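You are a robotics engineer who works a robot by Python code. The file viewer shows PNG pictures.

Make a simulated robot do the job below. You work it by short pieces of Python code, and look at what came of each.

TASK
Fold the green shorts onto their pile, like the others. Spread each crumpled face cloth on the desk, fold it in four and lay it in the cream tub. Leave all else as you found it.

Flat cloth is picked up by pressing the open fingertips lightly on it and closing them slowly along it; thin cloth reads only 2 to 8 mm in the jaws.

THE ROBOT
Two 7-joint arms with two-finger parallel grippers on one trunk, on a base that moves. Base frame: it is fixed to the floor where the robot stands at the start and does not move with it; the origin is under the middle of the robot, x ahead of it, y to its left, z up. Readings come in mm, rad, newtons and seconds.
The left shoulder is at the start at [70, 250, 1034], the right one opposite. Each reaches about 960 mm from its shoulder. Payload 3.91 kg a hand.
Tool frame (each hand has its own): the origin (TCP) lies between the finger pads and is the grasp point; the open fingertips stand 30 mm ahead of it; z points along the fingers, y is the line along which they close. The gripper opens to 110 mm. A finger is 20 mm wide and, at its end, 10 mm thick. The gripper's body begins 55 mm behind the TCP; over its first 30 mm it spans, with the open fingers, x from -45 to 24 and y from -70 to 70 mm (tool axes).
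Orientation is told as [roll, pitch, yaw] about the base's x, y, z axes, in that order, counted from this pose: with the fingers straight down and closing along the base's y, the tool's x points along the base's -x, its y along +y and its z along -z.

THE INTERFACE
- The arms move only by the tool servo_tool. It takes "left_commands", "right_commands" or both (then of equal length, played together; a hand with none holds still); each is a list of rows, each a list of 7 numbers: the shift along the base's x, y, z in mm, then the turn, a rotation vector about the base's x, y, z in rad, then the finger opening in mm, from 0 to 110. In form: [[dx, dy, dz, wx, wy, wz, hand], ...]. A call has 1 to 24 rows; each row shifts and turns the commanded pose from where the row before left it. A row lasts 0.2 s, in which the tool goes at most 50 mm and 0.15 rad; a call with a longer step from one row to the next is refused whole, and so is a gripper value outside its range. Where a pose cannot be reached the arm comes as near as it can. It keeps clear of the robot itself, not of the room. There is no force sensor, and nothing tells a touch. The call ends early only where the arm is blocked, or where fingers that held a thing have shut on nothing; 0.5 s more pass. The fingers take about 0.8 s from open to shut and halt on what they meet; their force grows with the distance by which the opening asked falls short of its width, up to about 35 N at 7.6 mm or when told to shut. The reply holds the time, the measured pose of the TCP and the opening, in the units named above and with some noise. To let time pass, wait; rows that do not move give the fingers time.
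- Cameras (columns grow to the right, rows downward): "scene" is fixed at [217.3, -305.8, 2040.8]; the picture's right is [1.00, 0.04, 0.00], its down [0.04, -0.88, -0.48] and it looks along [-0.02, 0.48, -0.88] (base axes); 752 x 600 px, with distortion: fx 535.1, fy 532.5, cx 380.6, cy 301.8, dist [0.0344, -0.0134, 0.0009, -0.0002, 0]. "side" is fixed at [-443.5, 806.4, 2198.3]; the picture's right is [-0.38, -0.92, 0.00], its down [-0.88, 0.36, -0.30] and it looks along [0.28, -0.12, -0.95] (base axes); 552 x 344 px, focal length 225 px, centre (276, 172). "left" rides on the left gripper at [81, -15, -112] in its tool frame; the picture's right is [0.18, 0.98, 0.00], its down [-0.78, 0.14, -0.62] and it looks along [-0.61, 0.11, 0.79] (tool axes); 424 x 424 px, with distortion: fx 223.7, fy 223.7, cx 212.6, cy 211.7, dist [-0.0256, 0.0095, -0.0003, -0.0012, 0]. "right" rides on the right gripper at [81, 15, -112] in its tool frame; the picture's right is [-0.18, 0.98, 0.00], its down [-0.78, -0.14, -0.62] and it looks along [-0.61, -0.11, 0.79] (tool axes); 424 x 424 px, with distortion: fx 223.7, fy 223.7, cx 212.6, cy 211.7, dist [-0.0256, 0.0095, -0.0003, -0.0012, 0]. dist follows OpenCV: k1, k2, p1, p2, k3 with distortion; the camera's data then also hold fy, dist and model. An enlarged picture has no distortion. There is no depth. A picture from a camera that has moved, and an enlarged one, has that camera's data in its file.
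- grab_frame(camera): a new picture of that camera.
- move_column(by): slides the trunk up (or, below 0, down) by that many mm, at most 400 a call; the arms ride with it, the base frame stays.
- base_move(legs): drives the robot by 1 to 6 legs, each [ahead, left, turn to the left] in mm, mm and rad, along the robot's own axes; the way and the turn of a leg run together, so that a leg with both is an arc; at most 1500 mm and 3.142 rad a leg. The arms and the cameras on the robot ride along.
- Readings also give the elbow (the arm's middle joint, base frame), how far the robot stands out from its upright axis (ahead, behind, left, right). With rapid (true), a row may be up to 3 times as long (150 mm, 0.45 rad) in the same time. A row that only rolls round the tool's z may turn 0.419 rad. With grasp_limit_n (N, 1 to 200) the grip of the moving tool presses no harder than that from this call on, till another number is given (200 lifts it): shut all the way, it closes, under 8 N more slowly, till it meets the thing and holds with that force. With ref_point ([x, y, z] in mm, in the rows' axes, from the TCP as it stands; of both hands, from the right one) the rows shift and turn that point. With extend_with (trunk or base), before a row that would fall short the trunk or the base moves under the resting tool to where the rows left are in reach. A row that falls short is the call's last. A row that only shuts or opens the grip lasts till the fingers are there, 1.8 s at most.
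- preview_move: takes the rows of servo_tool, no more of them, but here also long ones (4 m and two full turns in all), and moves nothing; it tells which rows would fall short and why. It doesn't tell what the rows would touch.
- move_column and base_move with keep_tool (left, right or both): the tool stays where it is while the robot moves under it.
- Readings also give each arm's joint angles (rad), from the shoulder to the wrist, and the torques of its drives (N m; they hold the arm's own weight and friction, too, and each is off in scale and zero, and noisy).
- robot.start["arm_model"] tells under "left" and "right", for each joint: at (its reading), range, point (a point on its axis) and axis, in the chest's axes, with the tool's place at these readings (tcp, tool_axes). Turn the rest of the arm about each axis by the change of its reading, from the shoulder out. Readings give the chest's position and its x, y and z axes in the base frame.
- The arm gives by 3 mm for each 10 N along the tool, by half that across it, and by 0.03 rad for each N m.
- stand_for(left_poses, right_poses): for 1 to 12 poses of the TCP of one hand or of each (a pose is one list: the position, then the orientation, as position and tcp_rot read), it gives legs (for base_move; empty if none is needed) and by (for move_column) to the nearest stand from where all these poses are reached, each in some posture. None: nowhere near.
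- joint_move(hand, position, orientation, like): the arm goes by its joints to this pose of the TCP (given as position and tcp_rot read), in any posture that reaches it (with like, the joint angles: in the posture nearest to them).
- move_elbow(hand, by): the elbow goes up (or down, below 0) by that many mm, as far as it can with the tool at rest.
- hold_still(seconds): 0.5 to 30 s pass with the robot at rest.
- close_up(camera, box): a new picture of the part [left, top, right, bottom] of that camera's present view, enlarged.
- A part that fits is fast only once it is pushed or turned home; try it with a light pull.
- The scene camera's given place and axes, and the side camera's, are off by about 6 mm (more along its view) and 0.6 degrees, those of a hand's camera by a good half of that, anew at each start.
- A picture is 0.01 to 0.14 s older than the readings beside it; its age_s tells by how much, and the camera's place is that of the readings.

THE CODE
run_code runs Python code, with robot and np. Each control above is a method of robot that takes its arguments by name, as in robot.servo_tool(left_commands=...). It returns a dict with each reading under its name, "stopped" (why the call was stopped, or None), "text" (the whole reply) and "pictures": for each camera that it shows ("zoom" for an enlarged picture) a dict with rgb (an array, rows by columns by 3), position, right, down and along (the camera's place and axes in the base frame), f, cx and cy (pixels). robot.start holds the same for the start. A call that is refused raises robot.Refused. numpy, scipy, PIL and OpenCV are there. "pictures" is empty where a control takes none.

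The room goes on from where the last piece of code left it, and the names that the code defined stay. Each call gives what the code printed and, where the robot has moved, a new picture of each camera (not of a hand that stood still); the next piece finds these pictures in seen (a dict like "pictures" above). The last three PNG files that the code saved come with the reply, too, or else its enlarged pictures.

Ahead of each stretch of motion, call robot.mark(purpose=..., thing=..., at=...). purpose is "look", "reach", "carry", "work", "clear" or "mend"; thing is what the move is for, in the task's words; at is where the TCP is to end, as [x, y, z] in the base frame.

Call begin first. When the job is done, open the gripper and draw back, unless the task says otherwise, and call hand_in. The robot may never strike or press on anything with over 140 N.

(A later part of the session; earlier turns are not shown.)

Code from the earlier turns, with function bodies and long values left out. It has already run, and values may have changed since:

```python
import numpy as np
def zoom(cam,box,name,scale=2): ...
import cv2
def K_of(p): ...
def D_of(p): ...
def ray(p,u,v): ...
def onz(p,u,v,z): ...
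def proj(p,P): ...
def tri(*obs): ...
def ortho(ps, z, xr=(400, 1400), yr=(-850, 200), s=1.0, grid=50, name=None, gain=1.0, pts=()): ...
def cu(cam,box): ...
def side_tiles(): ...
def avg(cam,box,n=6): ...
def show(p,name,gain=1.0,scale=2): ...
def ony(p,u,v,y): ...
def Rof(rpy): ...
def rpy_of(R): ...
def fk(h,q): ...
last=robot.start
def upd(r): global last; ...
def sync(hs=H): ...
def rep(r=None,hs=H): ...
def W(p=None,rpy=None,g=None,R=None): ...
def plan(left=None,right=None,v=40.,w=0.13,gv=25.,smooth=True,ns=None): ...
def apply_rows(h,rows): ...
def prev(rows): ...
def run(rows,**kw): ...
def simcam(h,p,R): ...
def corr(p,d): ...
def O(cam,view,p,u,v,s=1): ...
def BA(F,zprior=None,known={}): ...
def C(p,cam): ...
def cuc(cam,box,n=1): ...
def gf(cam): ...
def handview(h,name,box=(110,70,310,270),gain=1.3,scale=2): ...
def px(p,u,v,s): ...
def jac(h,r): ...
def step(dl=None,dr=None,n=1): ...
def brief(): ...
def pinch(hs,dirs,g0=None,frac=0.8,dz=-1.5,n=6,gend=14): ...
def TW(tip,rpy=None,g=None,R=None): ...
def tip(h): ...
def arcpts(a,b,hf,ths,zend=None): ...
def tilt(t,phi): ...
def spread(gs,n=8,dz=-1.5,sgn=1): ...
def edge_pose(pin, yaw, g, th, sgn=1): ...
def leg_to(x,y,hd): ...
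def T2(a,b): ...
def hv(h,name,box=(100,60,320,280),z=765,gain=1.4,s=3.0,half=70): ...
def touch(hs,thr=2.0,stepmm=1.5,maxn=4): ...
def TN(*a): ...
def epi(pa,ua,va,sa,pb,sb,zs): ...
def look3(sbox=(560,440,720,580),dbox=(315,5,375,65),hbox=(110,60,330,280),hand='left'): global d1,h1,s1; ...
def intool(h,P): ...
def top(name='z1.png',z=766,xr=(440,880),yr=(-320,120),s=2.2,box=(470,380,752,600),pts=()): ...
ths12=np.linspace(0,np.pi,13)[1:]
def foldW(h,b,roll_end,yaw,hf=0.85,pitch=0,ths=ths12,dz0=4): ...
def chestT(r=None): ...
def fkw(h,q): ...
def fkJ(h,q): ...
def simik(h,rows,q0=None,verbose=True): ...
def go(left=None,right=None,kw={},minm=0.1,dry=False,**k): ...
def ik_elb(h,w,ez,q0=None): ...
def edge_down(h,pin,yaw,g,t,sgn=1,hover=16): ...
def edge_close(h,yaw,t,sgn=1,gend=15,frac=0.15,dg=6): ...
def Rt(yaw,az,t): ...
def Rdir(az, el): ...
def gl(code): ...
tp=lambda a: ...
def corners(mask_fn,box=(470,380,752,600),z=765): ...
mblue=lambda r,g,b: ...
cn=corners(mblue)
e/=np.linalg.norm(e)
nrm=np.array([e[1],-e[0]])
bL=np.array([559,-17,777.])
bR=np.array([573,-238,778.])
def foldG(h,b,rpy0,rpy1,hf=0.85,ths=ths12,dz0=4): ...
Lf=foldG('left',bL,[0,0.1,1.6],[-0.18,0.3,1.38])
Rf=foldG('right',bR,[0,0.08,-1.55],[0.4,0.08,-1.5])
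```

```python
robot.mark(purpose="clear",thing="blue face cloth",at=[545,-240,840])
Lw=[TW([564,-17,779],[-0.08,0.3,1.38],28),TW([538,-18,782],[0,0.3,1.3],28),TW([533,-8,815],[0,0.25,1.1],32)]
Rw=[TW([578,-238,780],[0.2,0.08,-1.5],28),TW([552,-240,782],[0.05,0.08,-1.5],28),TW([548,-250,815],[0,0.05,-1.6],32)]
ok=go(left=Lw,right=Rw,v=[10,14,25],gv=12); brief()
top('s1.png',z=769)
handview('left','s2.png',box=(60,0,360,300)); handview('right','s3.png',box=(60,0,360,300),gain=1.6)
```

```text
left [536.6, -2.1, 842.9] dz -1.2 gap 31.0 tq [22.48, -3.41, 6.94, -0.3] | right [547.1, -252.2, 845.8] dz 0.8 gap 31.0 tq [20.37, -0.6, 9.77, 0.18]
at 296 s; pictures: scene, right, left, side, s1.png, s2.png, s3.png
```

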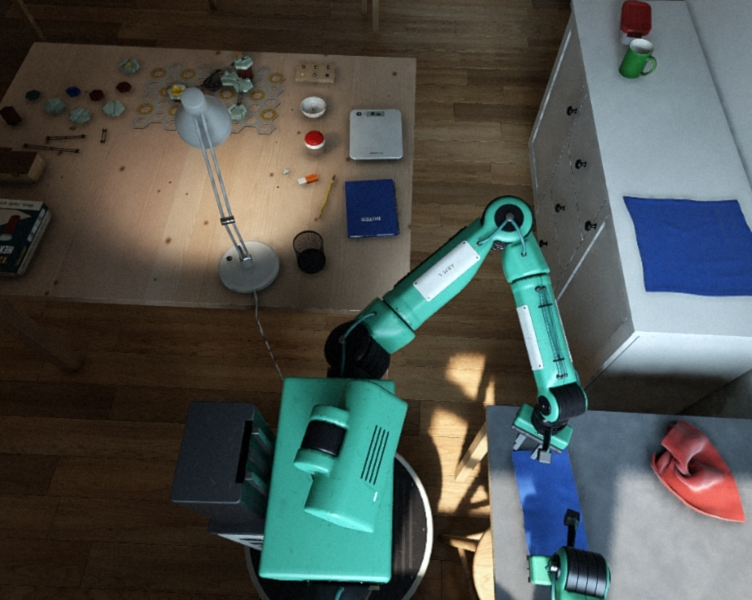

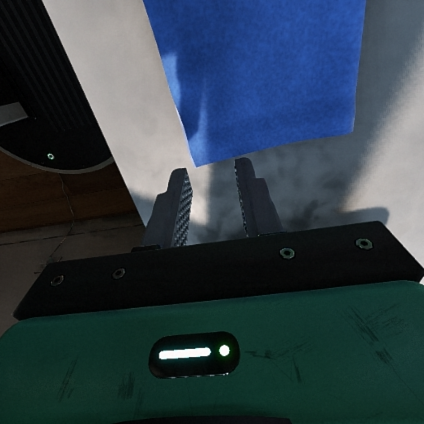

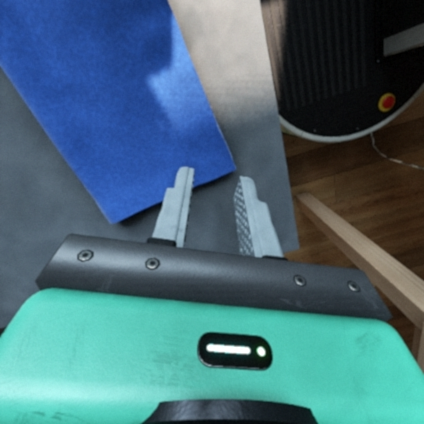

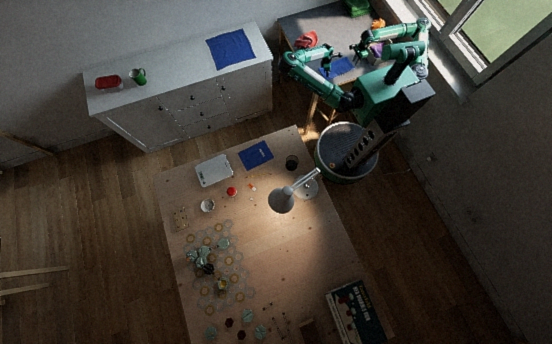

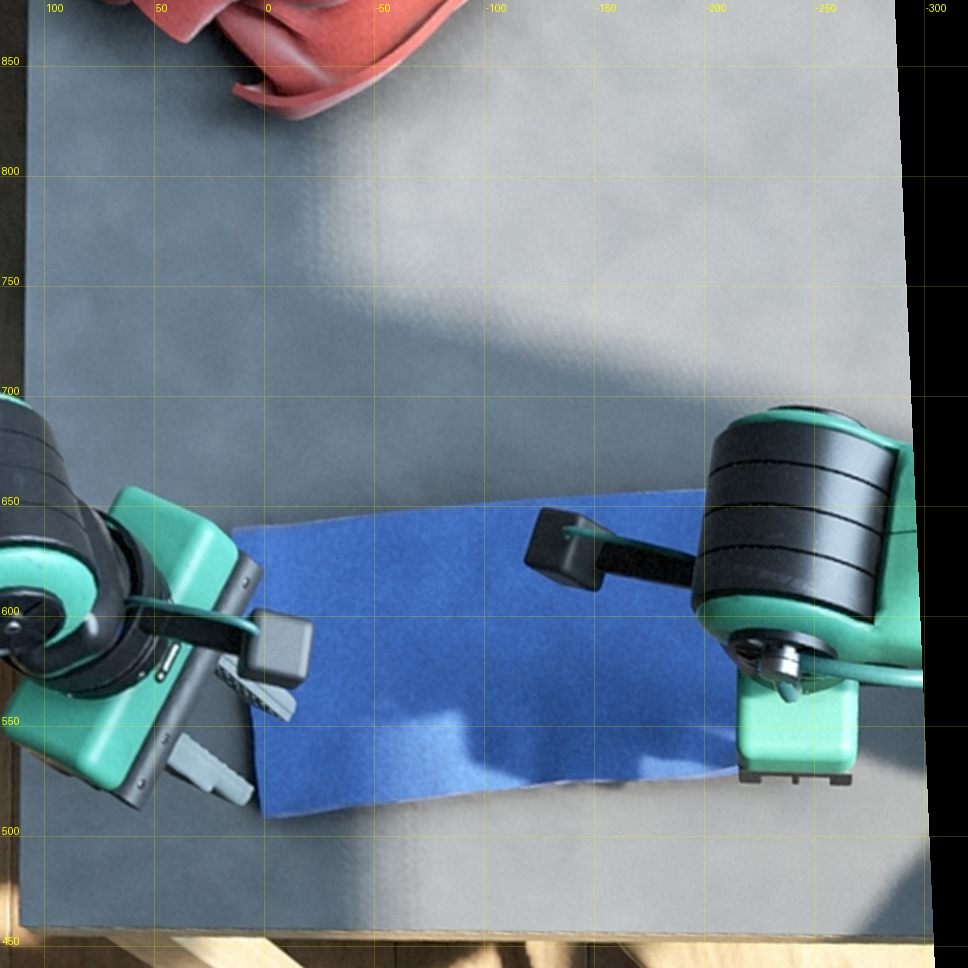

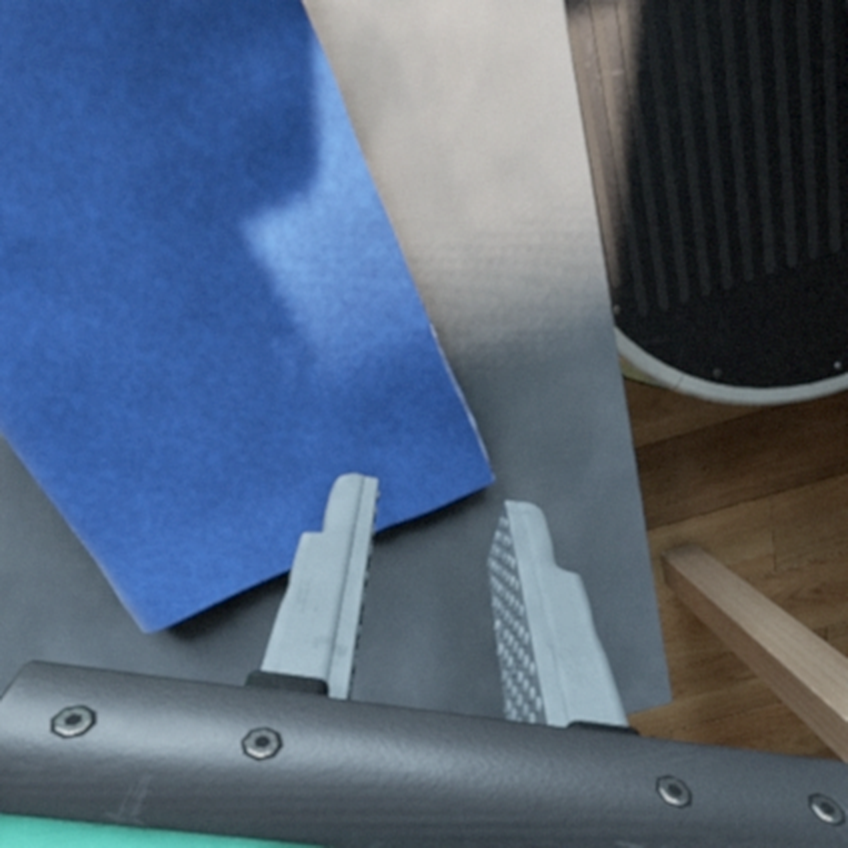

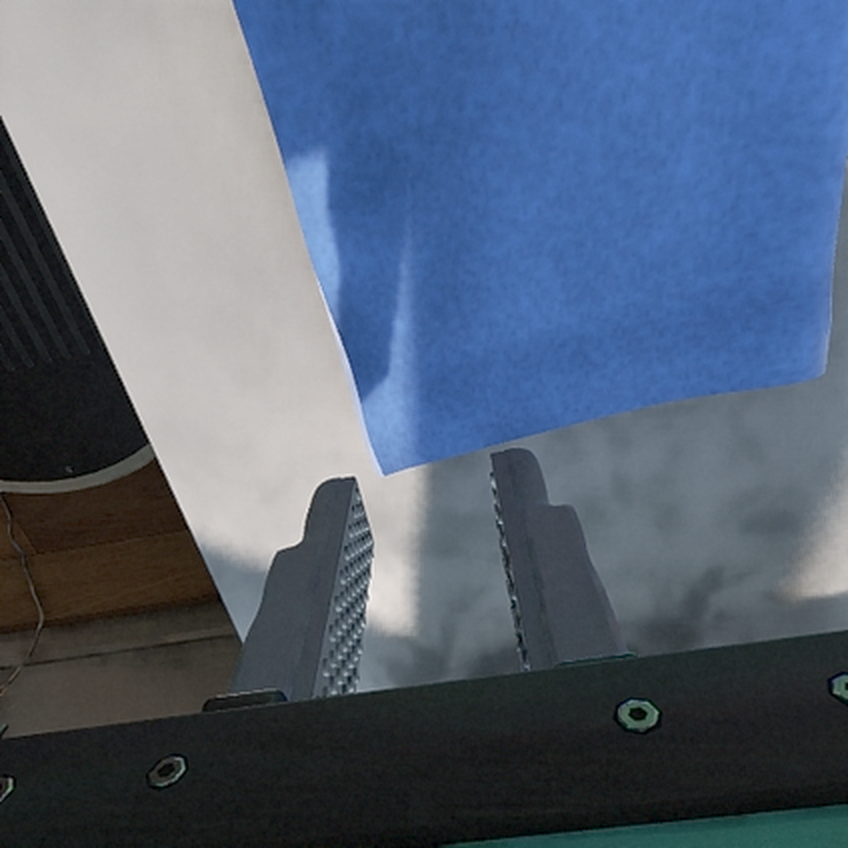

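```python
pr=gf('right'); pl=gf('left')
ortho([pr],768,xr=(500,700),yr=(-300,-140),s=4,grid=10,name='s1.png',gain=1.6)
ortho([pl],767,xr=(490,690),yr=(-110,50),s=4,grid=10,name='s2.png',gain=1.4)
```

```text
at 296 s; pictures: s1.png, s2.png
```

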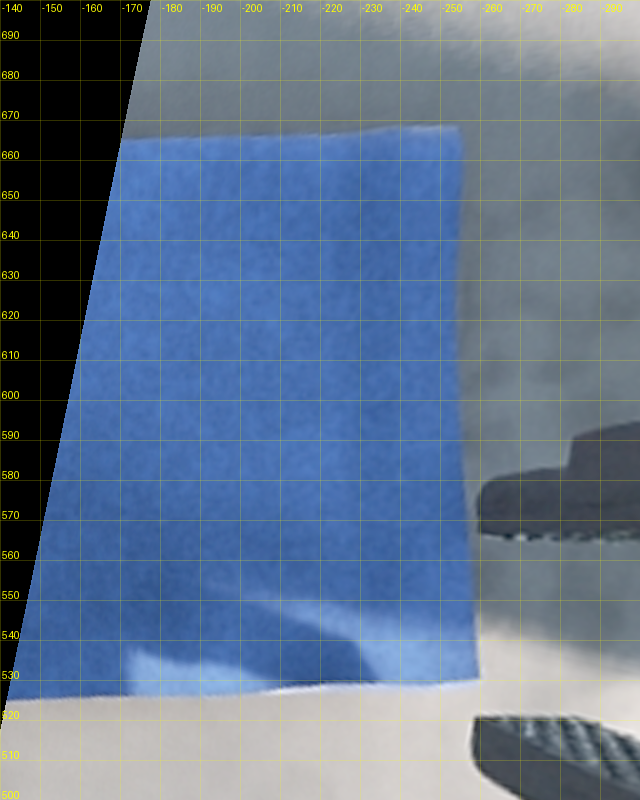

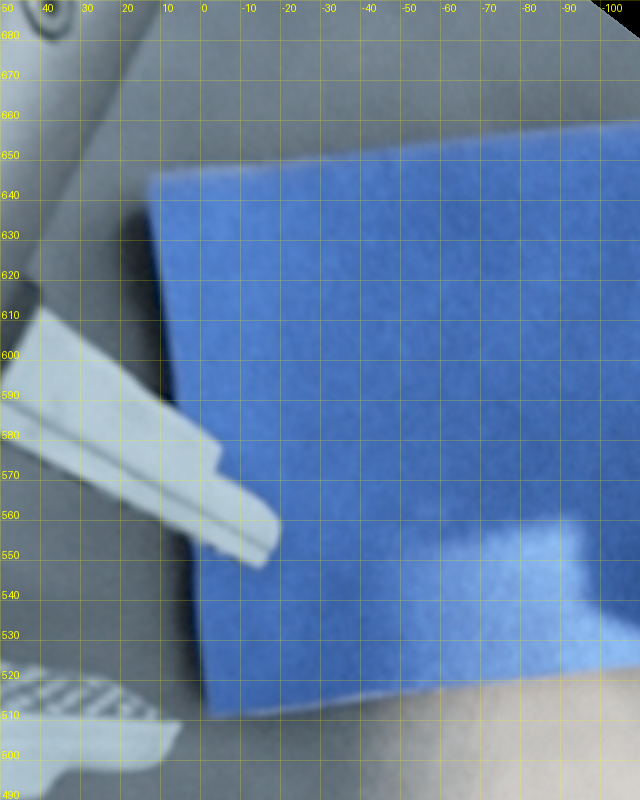

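```python
robot.mark(purpose="reach",thing="blue face cloth",at=[592,-240,795])
yw=-3.06; pin=np.array([590,-216.5,766.3]); th=np.arcsin(4.5/49)
Lw=[TW([640,40,865],[0,0.05,0.2],34),TW([740,45,880],[0,0,-0.7],36)]
Rw=[TW([572,-246,812],[0,0,-2.4],38),edge_pose(pin+[0,0,16],yw,42,th,1)]
ok=go(left=Lw,right=Rw,v=35,w=0.14)
if ok: ok=go(right=[edge_pose(pin,yw,42,th,1)],v=10)
brief()
if ok:
    touch(['right'],thr=2.2)
    hv('right','R',z=767,gain=1.6)
```

```text
left [740.6, 43.7, 908.2] dz -1.8 gap 37.0 tq [28.88, -2.69, 7.63, -2.03] | right [592.0, -240.5, 797.6] dz 3.4 gap 42.8 tq [20.01, 0.44, 8.86, 1.36]
left [740.6, 43.7, 908.2] dz -1.8 gap 37.0 tq [28.88, -2.69, 7.63, -2.03] | right [592.0, -240.5, 797.6] dz 3.4 gap 42.8 tq [20.01, 0.44, 8.86, 1.36]
at 300 s; pictures: scene, right, left, side, Ra.png, Rb.png
```

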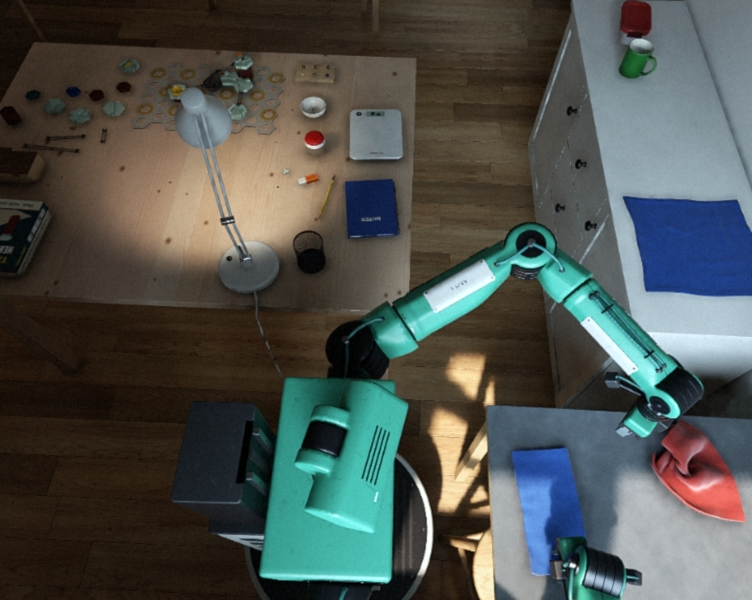

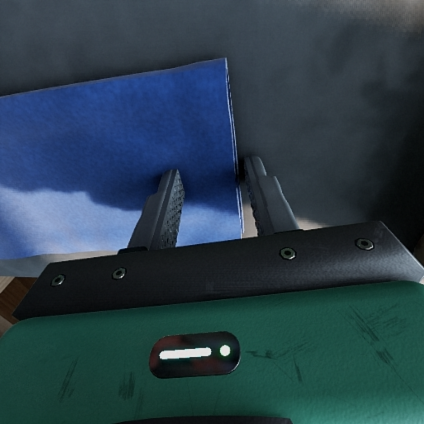

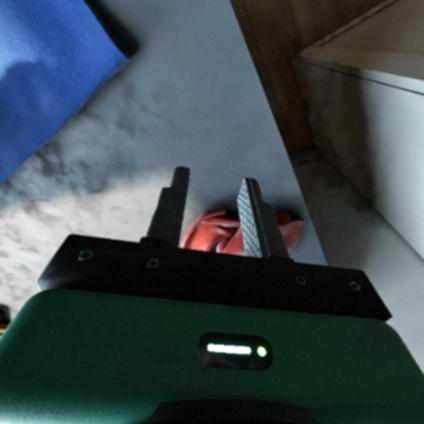

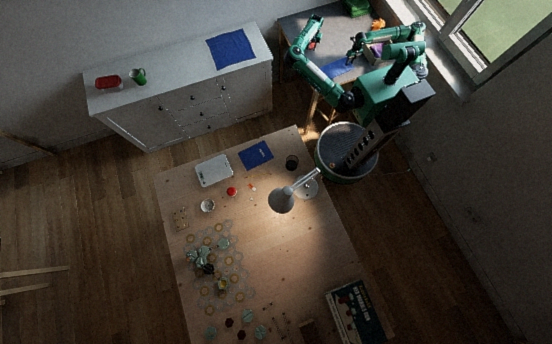

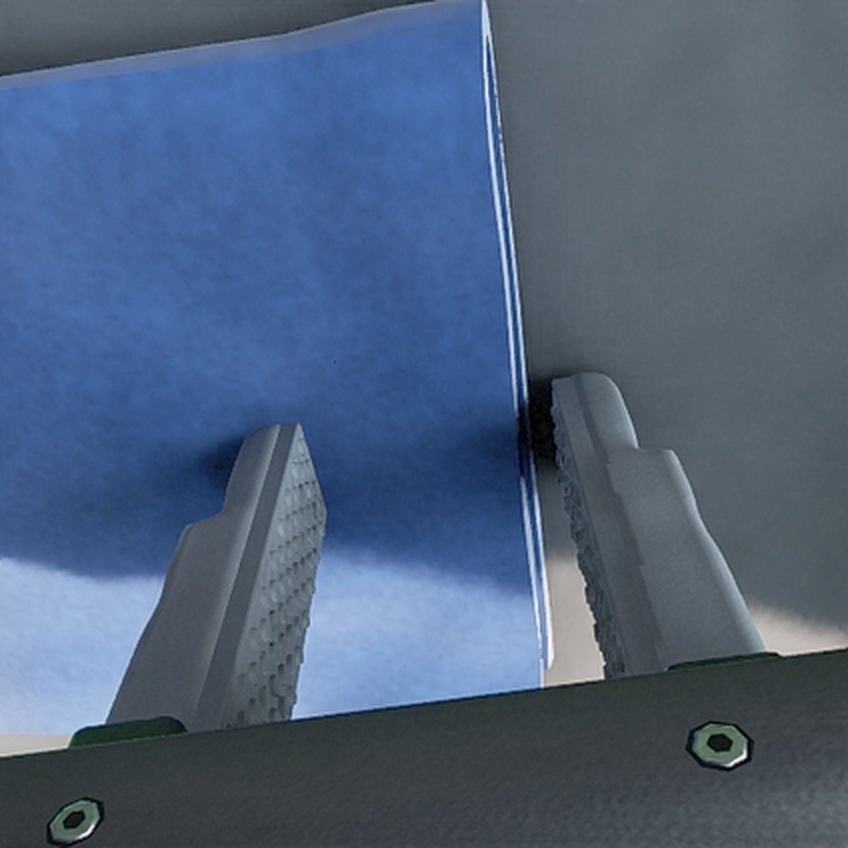

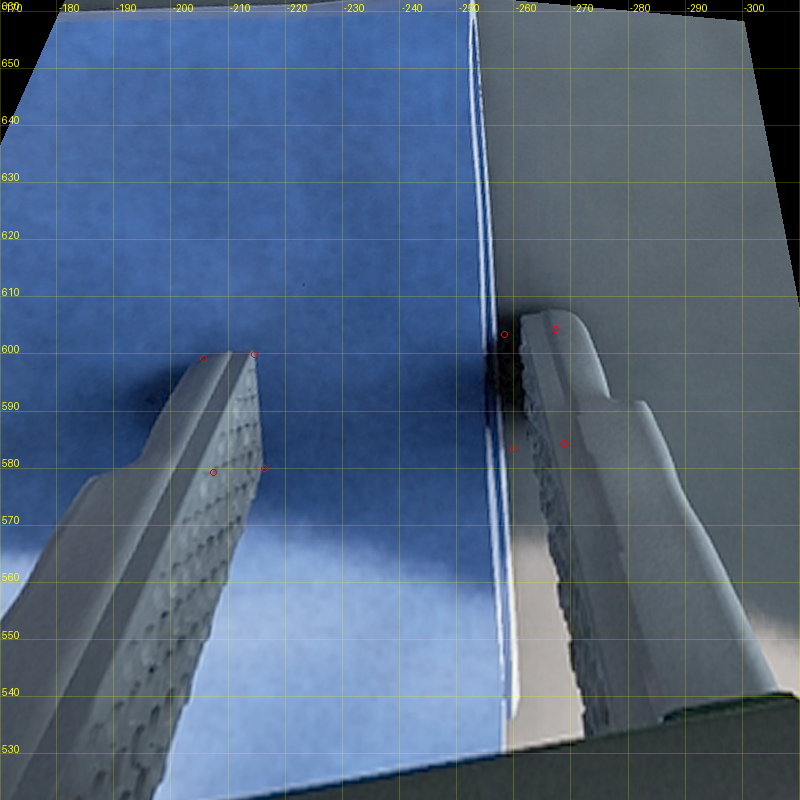

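```python
edge_close('right',yw,4.5); brief()
handview('right','s1.png',box=(90,30,340,280),gain=1.6)
print(tip('right'))
```

```text
left [740.7, 43.8, 908.0] dz -2.0 gap 37.0 tq [28.92, -2.45, 7.42, -1.83] | right [592.2, -234.6, 798.0] dz 3.9 gap 8.6 tq [18.74, 0.93, 8.0, 0.87]
[ 590.92703099 -227.83647256  764.76590909]
at 302 s; pictures: scene, right, side, s1.png
```

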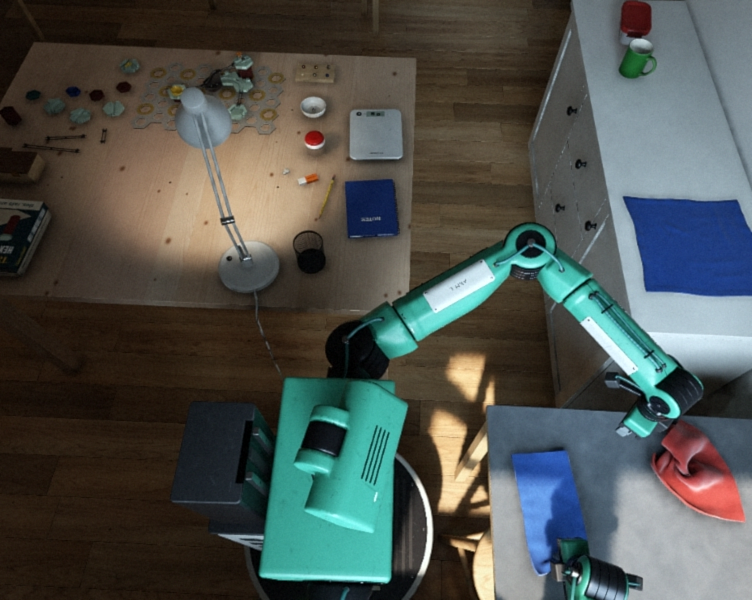

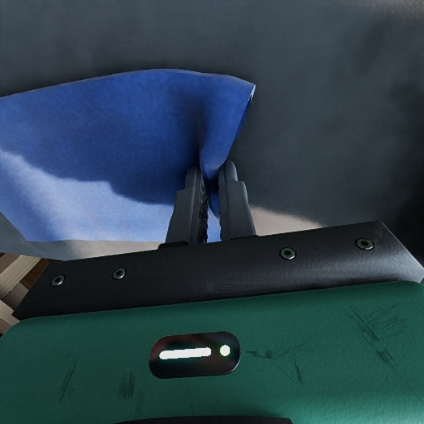

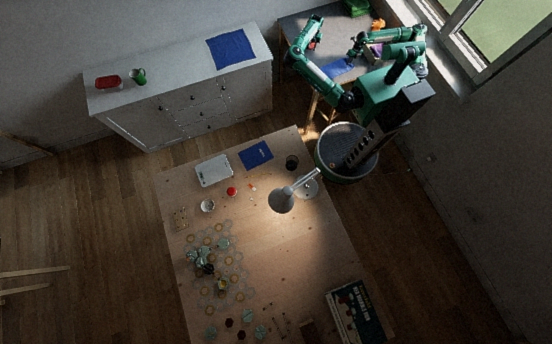

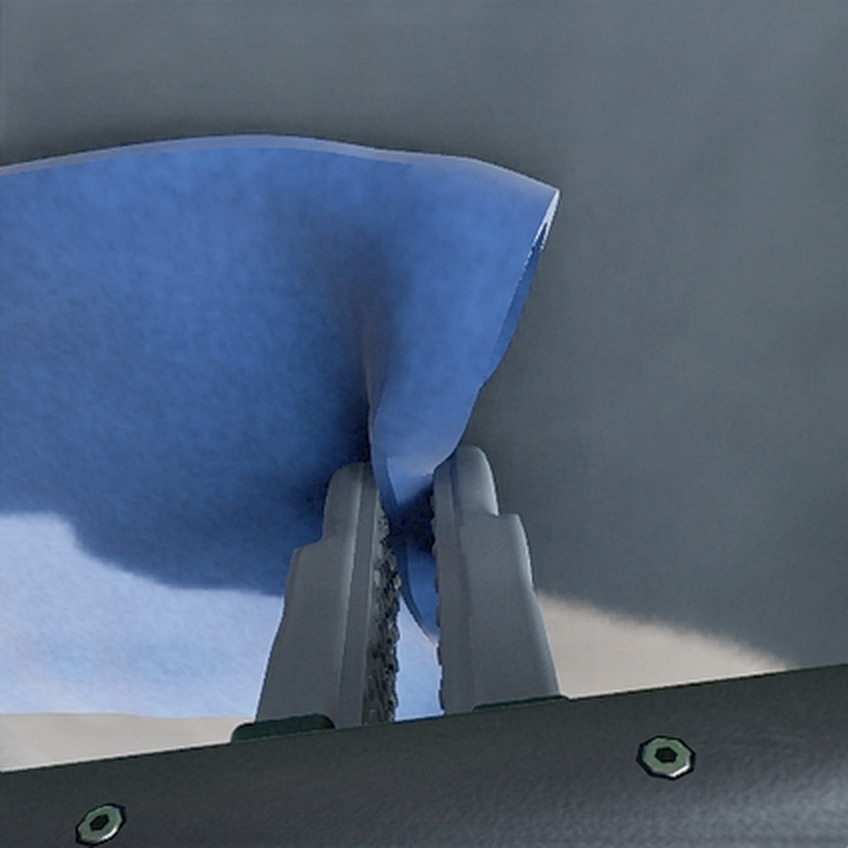

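```python
robot.mark(purpose="work",thing="blue face cloth",at=[573,-36,809])
Rf=foldG('right',[574,-50,782],[-0.2,0,yw],[0.48,0,yw])
ok=go(right=Rf,v=30); rep()
top('s1.png',z=772)
pr=gf('right'); show(pr,'s2.png',1.5,2); ortho([pr],772,xr=(480,700),yr=(-180,60),s=3.5,grid=10,name='s3.png',gain=1.5)
```

```text
left [741.1, 44.9, 907.6] [0.007, 0.0, -0.698] gap 37.0 cmd [740.  45. 910.] elb [485.0, 312.8, 1139.0] 
    q [1.894, 0.541, -1.89, 1.487, 1.85, -1.452, 0.18] tq [29.74, -1.75, 8.05, -2.39, -0.21, 0.12, 0.0]
right [572.9, -36.8, 809.9] [0.478, 0.0, -3.06] gap 6.8 cmd [572.9 -36.2 808.6] elb [542.1, -301.9, 1097.1] 
    q [1.749, -0.14, -1.897, 1.489, -1.398, 1.717, 1.492] tq [24.1, 3.07, 9.28, -1.1, -0.3, 0.48, -0.01]
base [78.6, -130.1, 0.008] chest [86.7, -128.0, 1032.9] t 305.3
at 305 s; pictures: scene, right, side, s1.png, s2.png, s3.png
```

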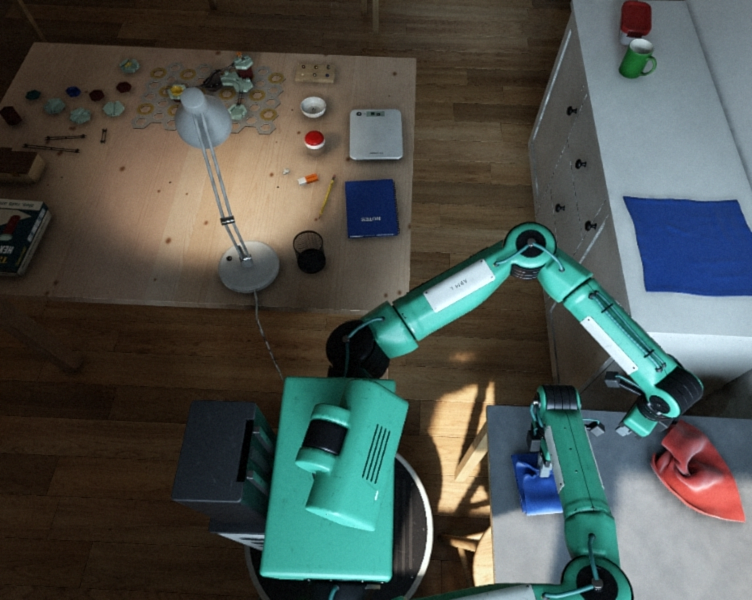

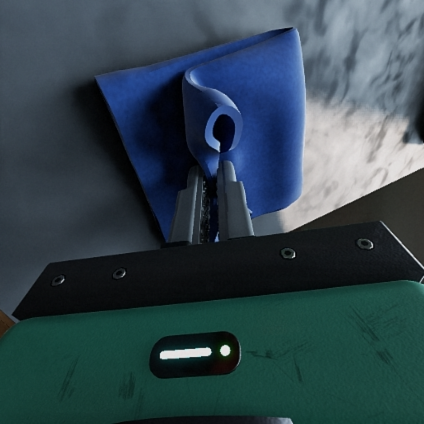

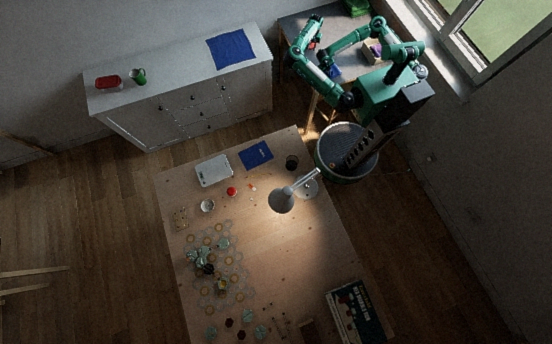

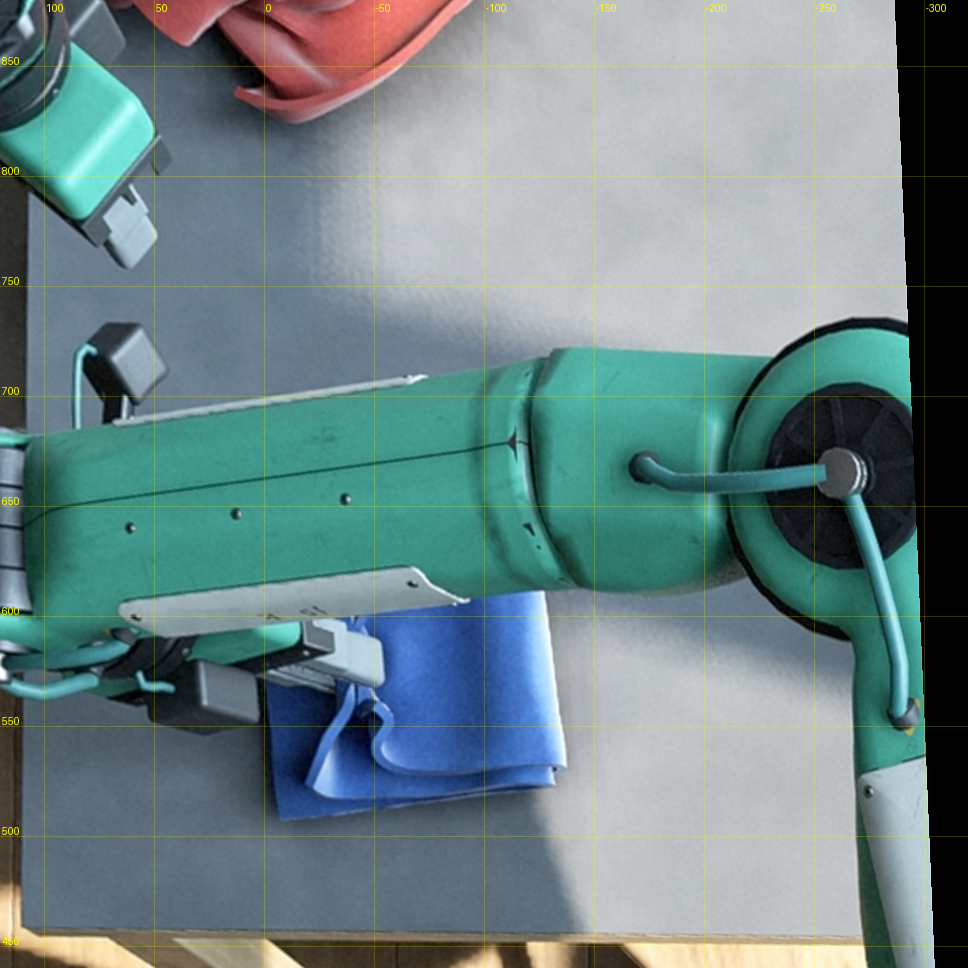

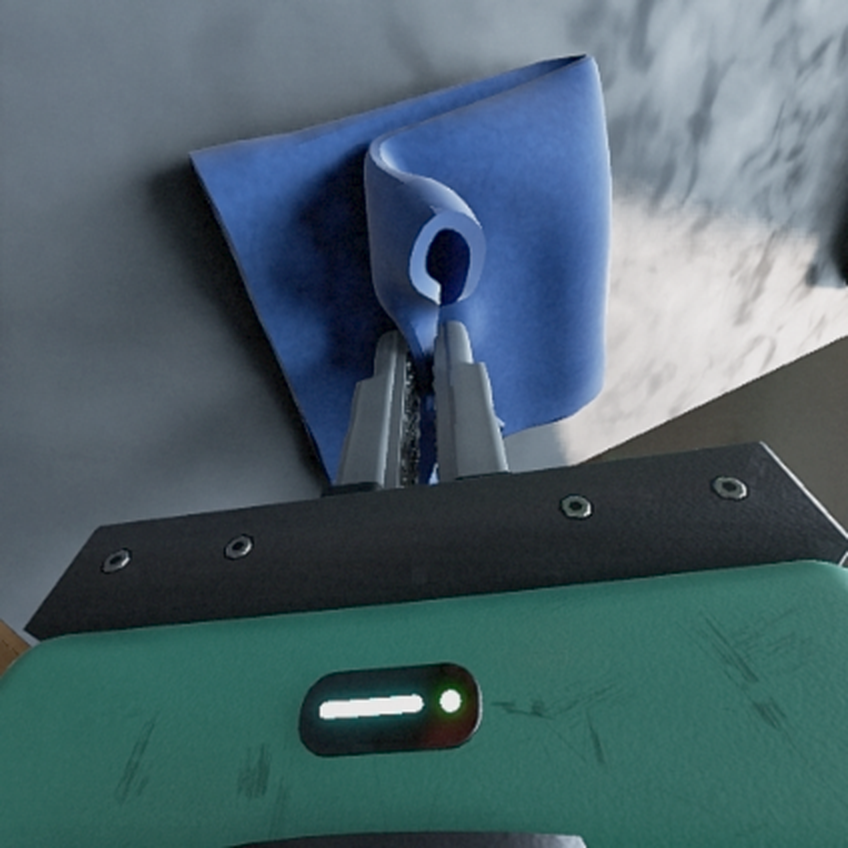

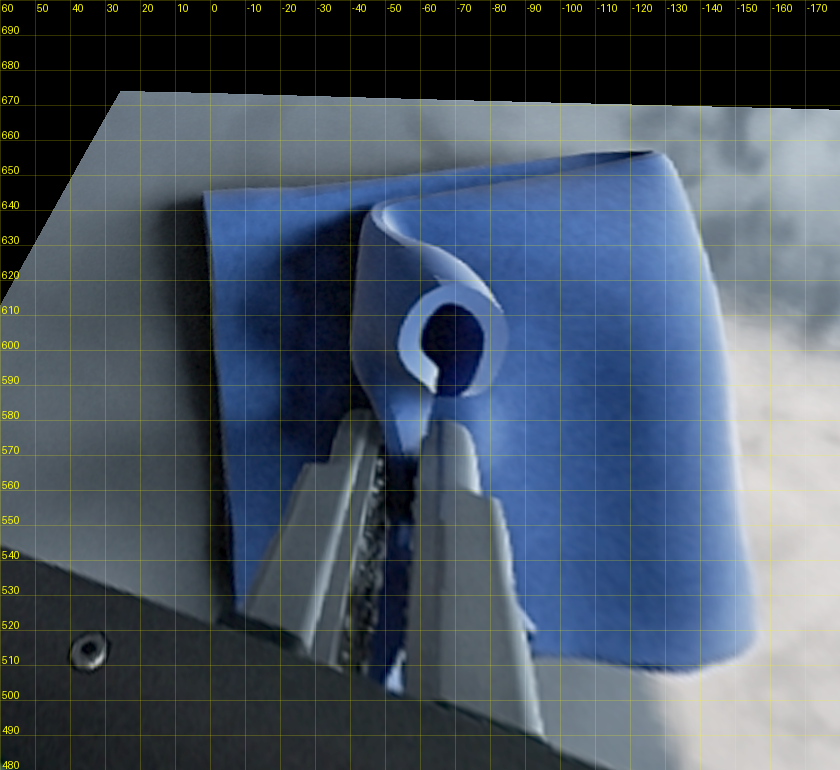

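```python
robot.mark(purpose="clear",thing="blue face cloth",at=[572,-20,850])
Rw=[TW([574,-52,782],[0.3,0,yw],28),TW([570,0,783],[0.1,0,yw],28),TW([571,-8,820],[0,0,yw],36),TW([576,-60,835],[0,0,yw],48)]
ok=go(right=Rw,v=[10,16,25,30],gv=12); brief()
top('s1.png',z=772)
pr=gf('right'); show(pr,'s2.png',1.5,2); ortho([pr],774,xr=(480,700),yr=(-180,60),s=3.5,grid=10,name='s3.png',gain=1.5)
```

```text
left [741.2, 45.1, 907.4] dz -2.6 gap 37.0 tq [30.06, -2.09, 8.13, -1.77] | right [576.1, -60.2, 866.1] dz 1.1 gap 47.8 tq [24.37, 0.83, 10.22, -1.08]
at 308 s; pictures: scene, right, side, s1.png, s2.png, s3.png
```

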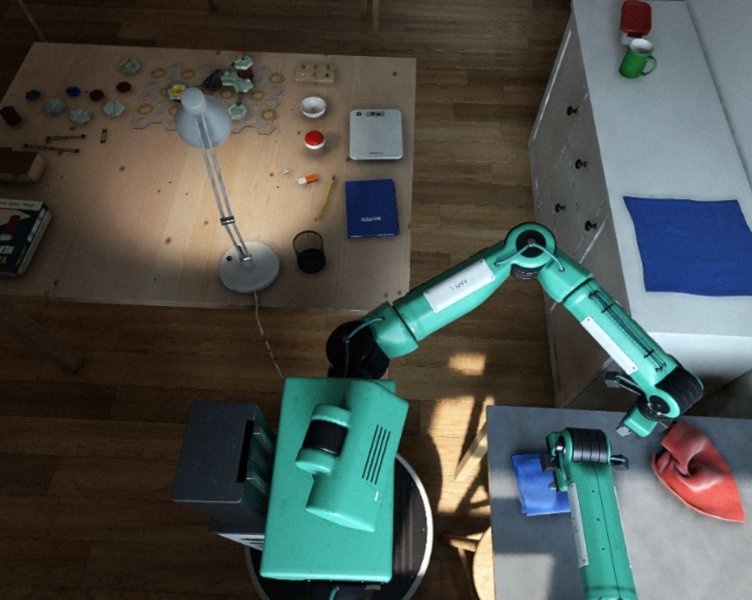

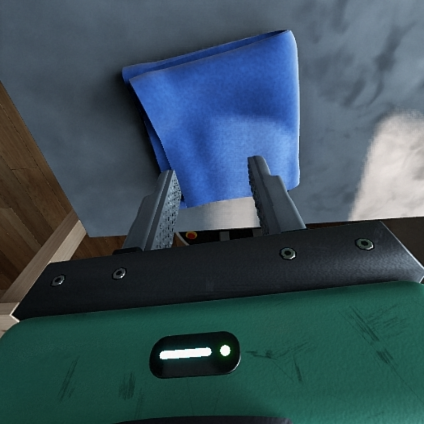

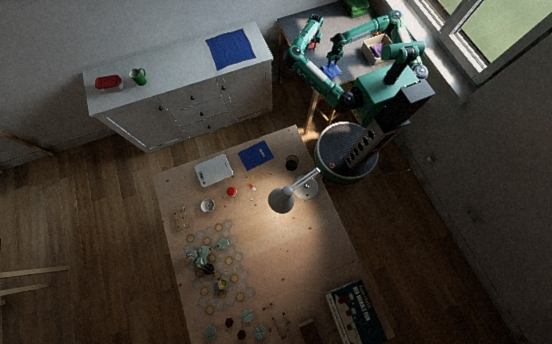

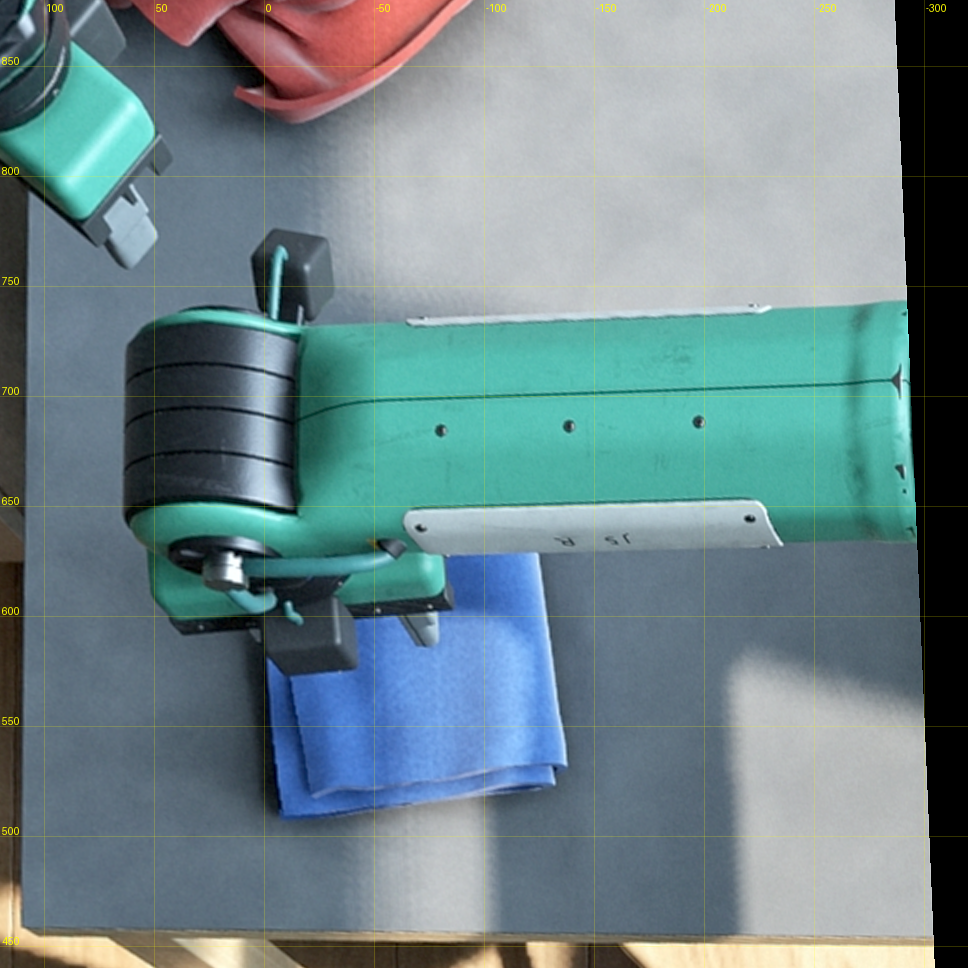

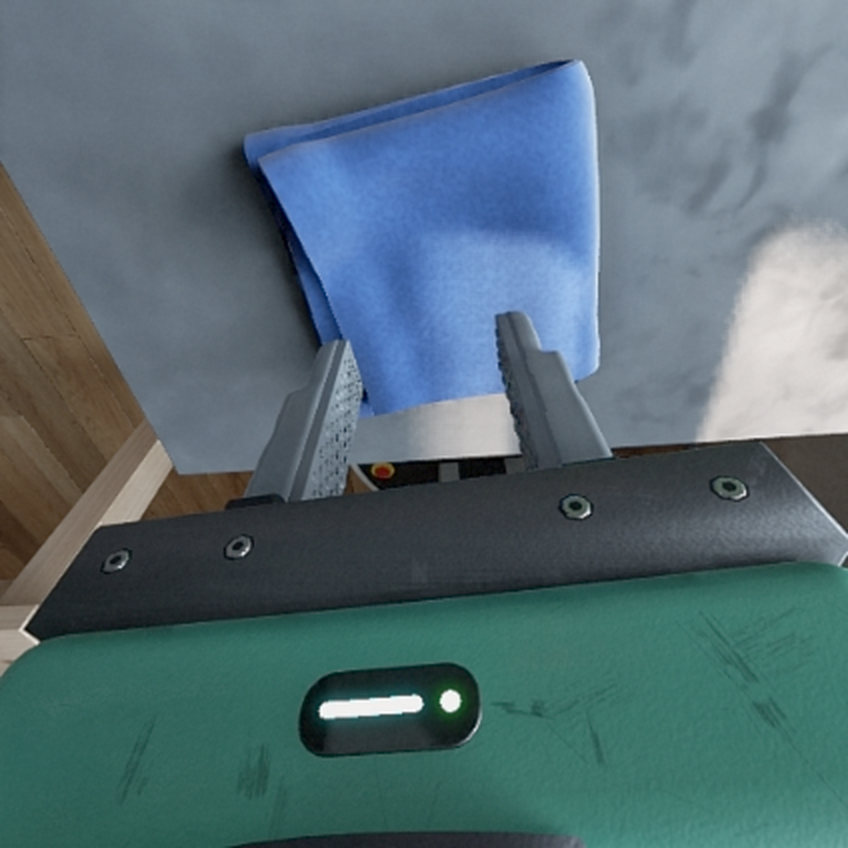

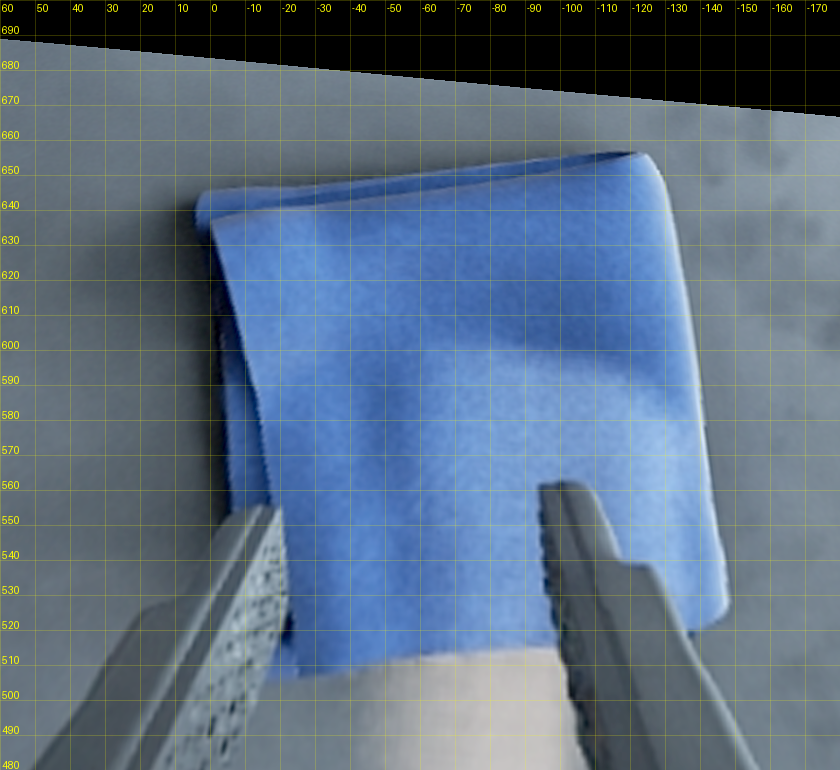

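```python
robot.mark(purpose="reach",thing="blue face cloth",at=[586,-122,800])
yw=-3.02
ax=np.array([-np.sin(yw+np.pi),np.cos(yw+np.pi),0])  # towards the free ends
pin=np.array([586,-138,771.5])+46*ax; print(pin)
ok=edge_down('right',pin,yw,53,9.5,sgn=1,hover=22); brief()
if ok:
    touch(['right'],thr=2.2)
    hv('right','R',z=770,gain=1.6)
```

```text
[580.42051027 -92.33963103 771.5       ]
left [741.0, 44.3, 907.8] dz -2.2 gap 37.0 tq [28.49, -2.71, 7.38, -1.73] | right [584.1, -124.4, 800.3] dz 3.4 gap 54.0 tq [21.23, 0.37, 8.31, 1.09]
left [741.0, 44.3, 907.8] dz -2.2 gap 37.0 tq [28.49, -2.71, 7.38, -1.73] | right [584.1, -124.4, 800.3] dz 3.4 gap 54.0 tq [21.23, 0.37, 8.31, 1.09]
at 310 s; pictures: scene, right, side, Ra.png, Rb.png
```

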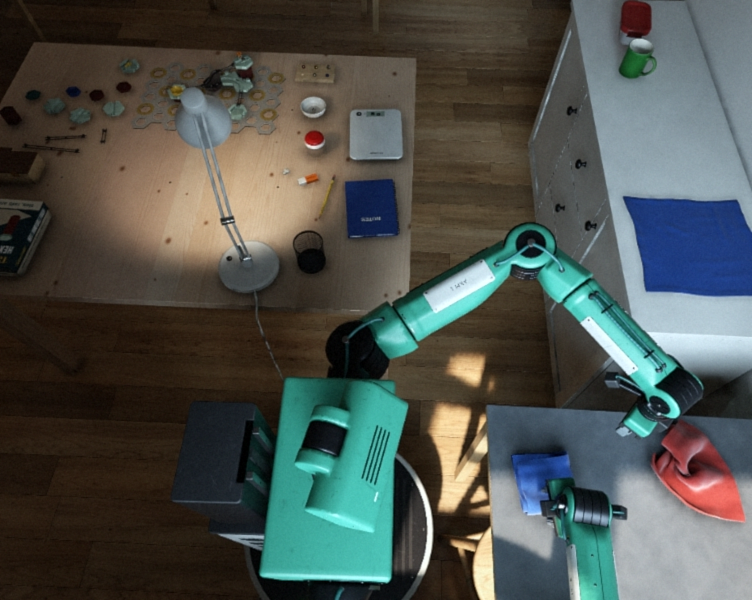

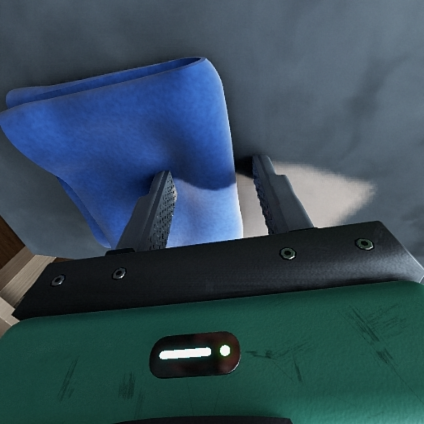

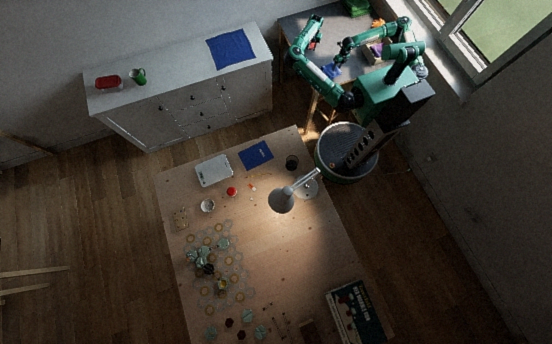

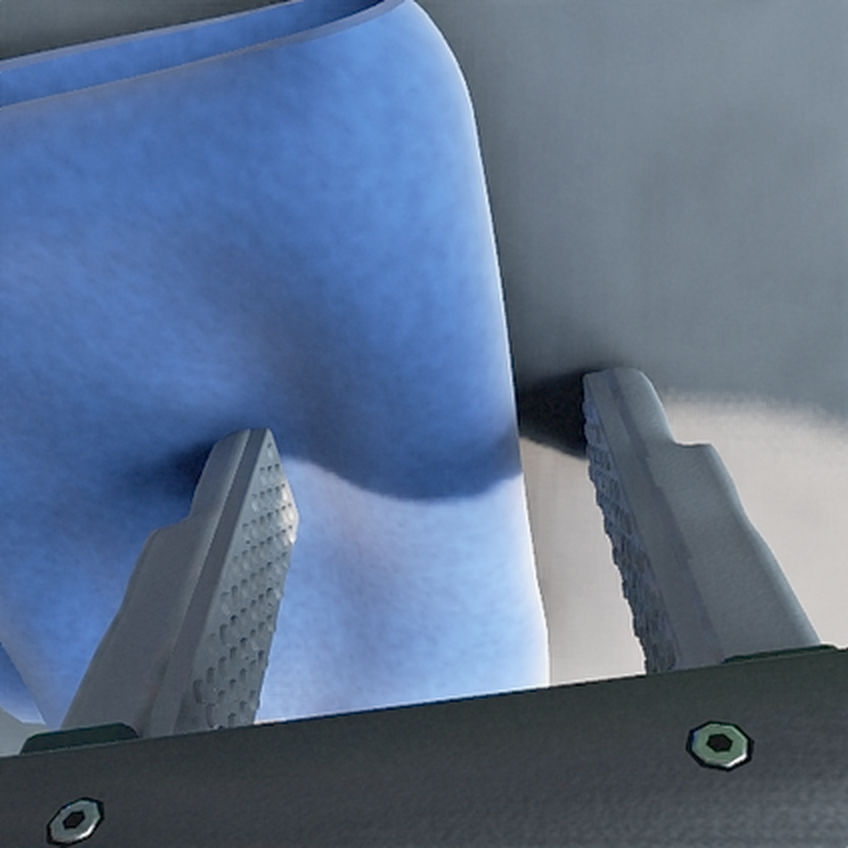

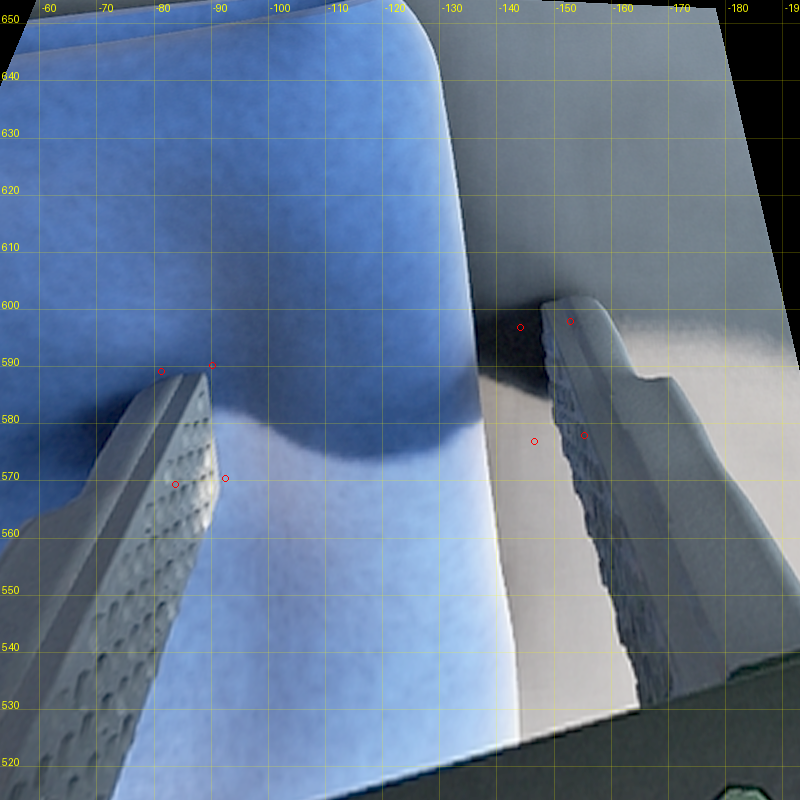

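```python
edge_close('right',yw,9.5,sgn=1,gend=20,frac=0.1); brief()
pr=gf('right'); show(pr,'s2.png',1.5,2)
d1=cuc('side',[320,45,365,90],2); show(d1,'s1.png',1.6,2)
print(tip('right'), last['right_tcp_rot'])
```

```text
left [741.0, 44.2, 907.9] dz -2.1 gap 37.0 tq [29.61, -2.9, 7.97, -1.63] | right [583.9, -116.9, 800.7] dz 4.6 gap 13.0 tq [20.5, -0.22, 7.75, 0.83]
[ 581.95110135 -104.86539177  767.98148148] [-0.368, 0.0, -3.02]
at 312 s; pictures: scene, right, side, s2.png, s1.png
```

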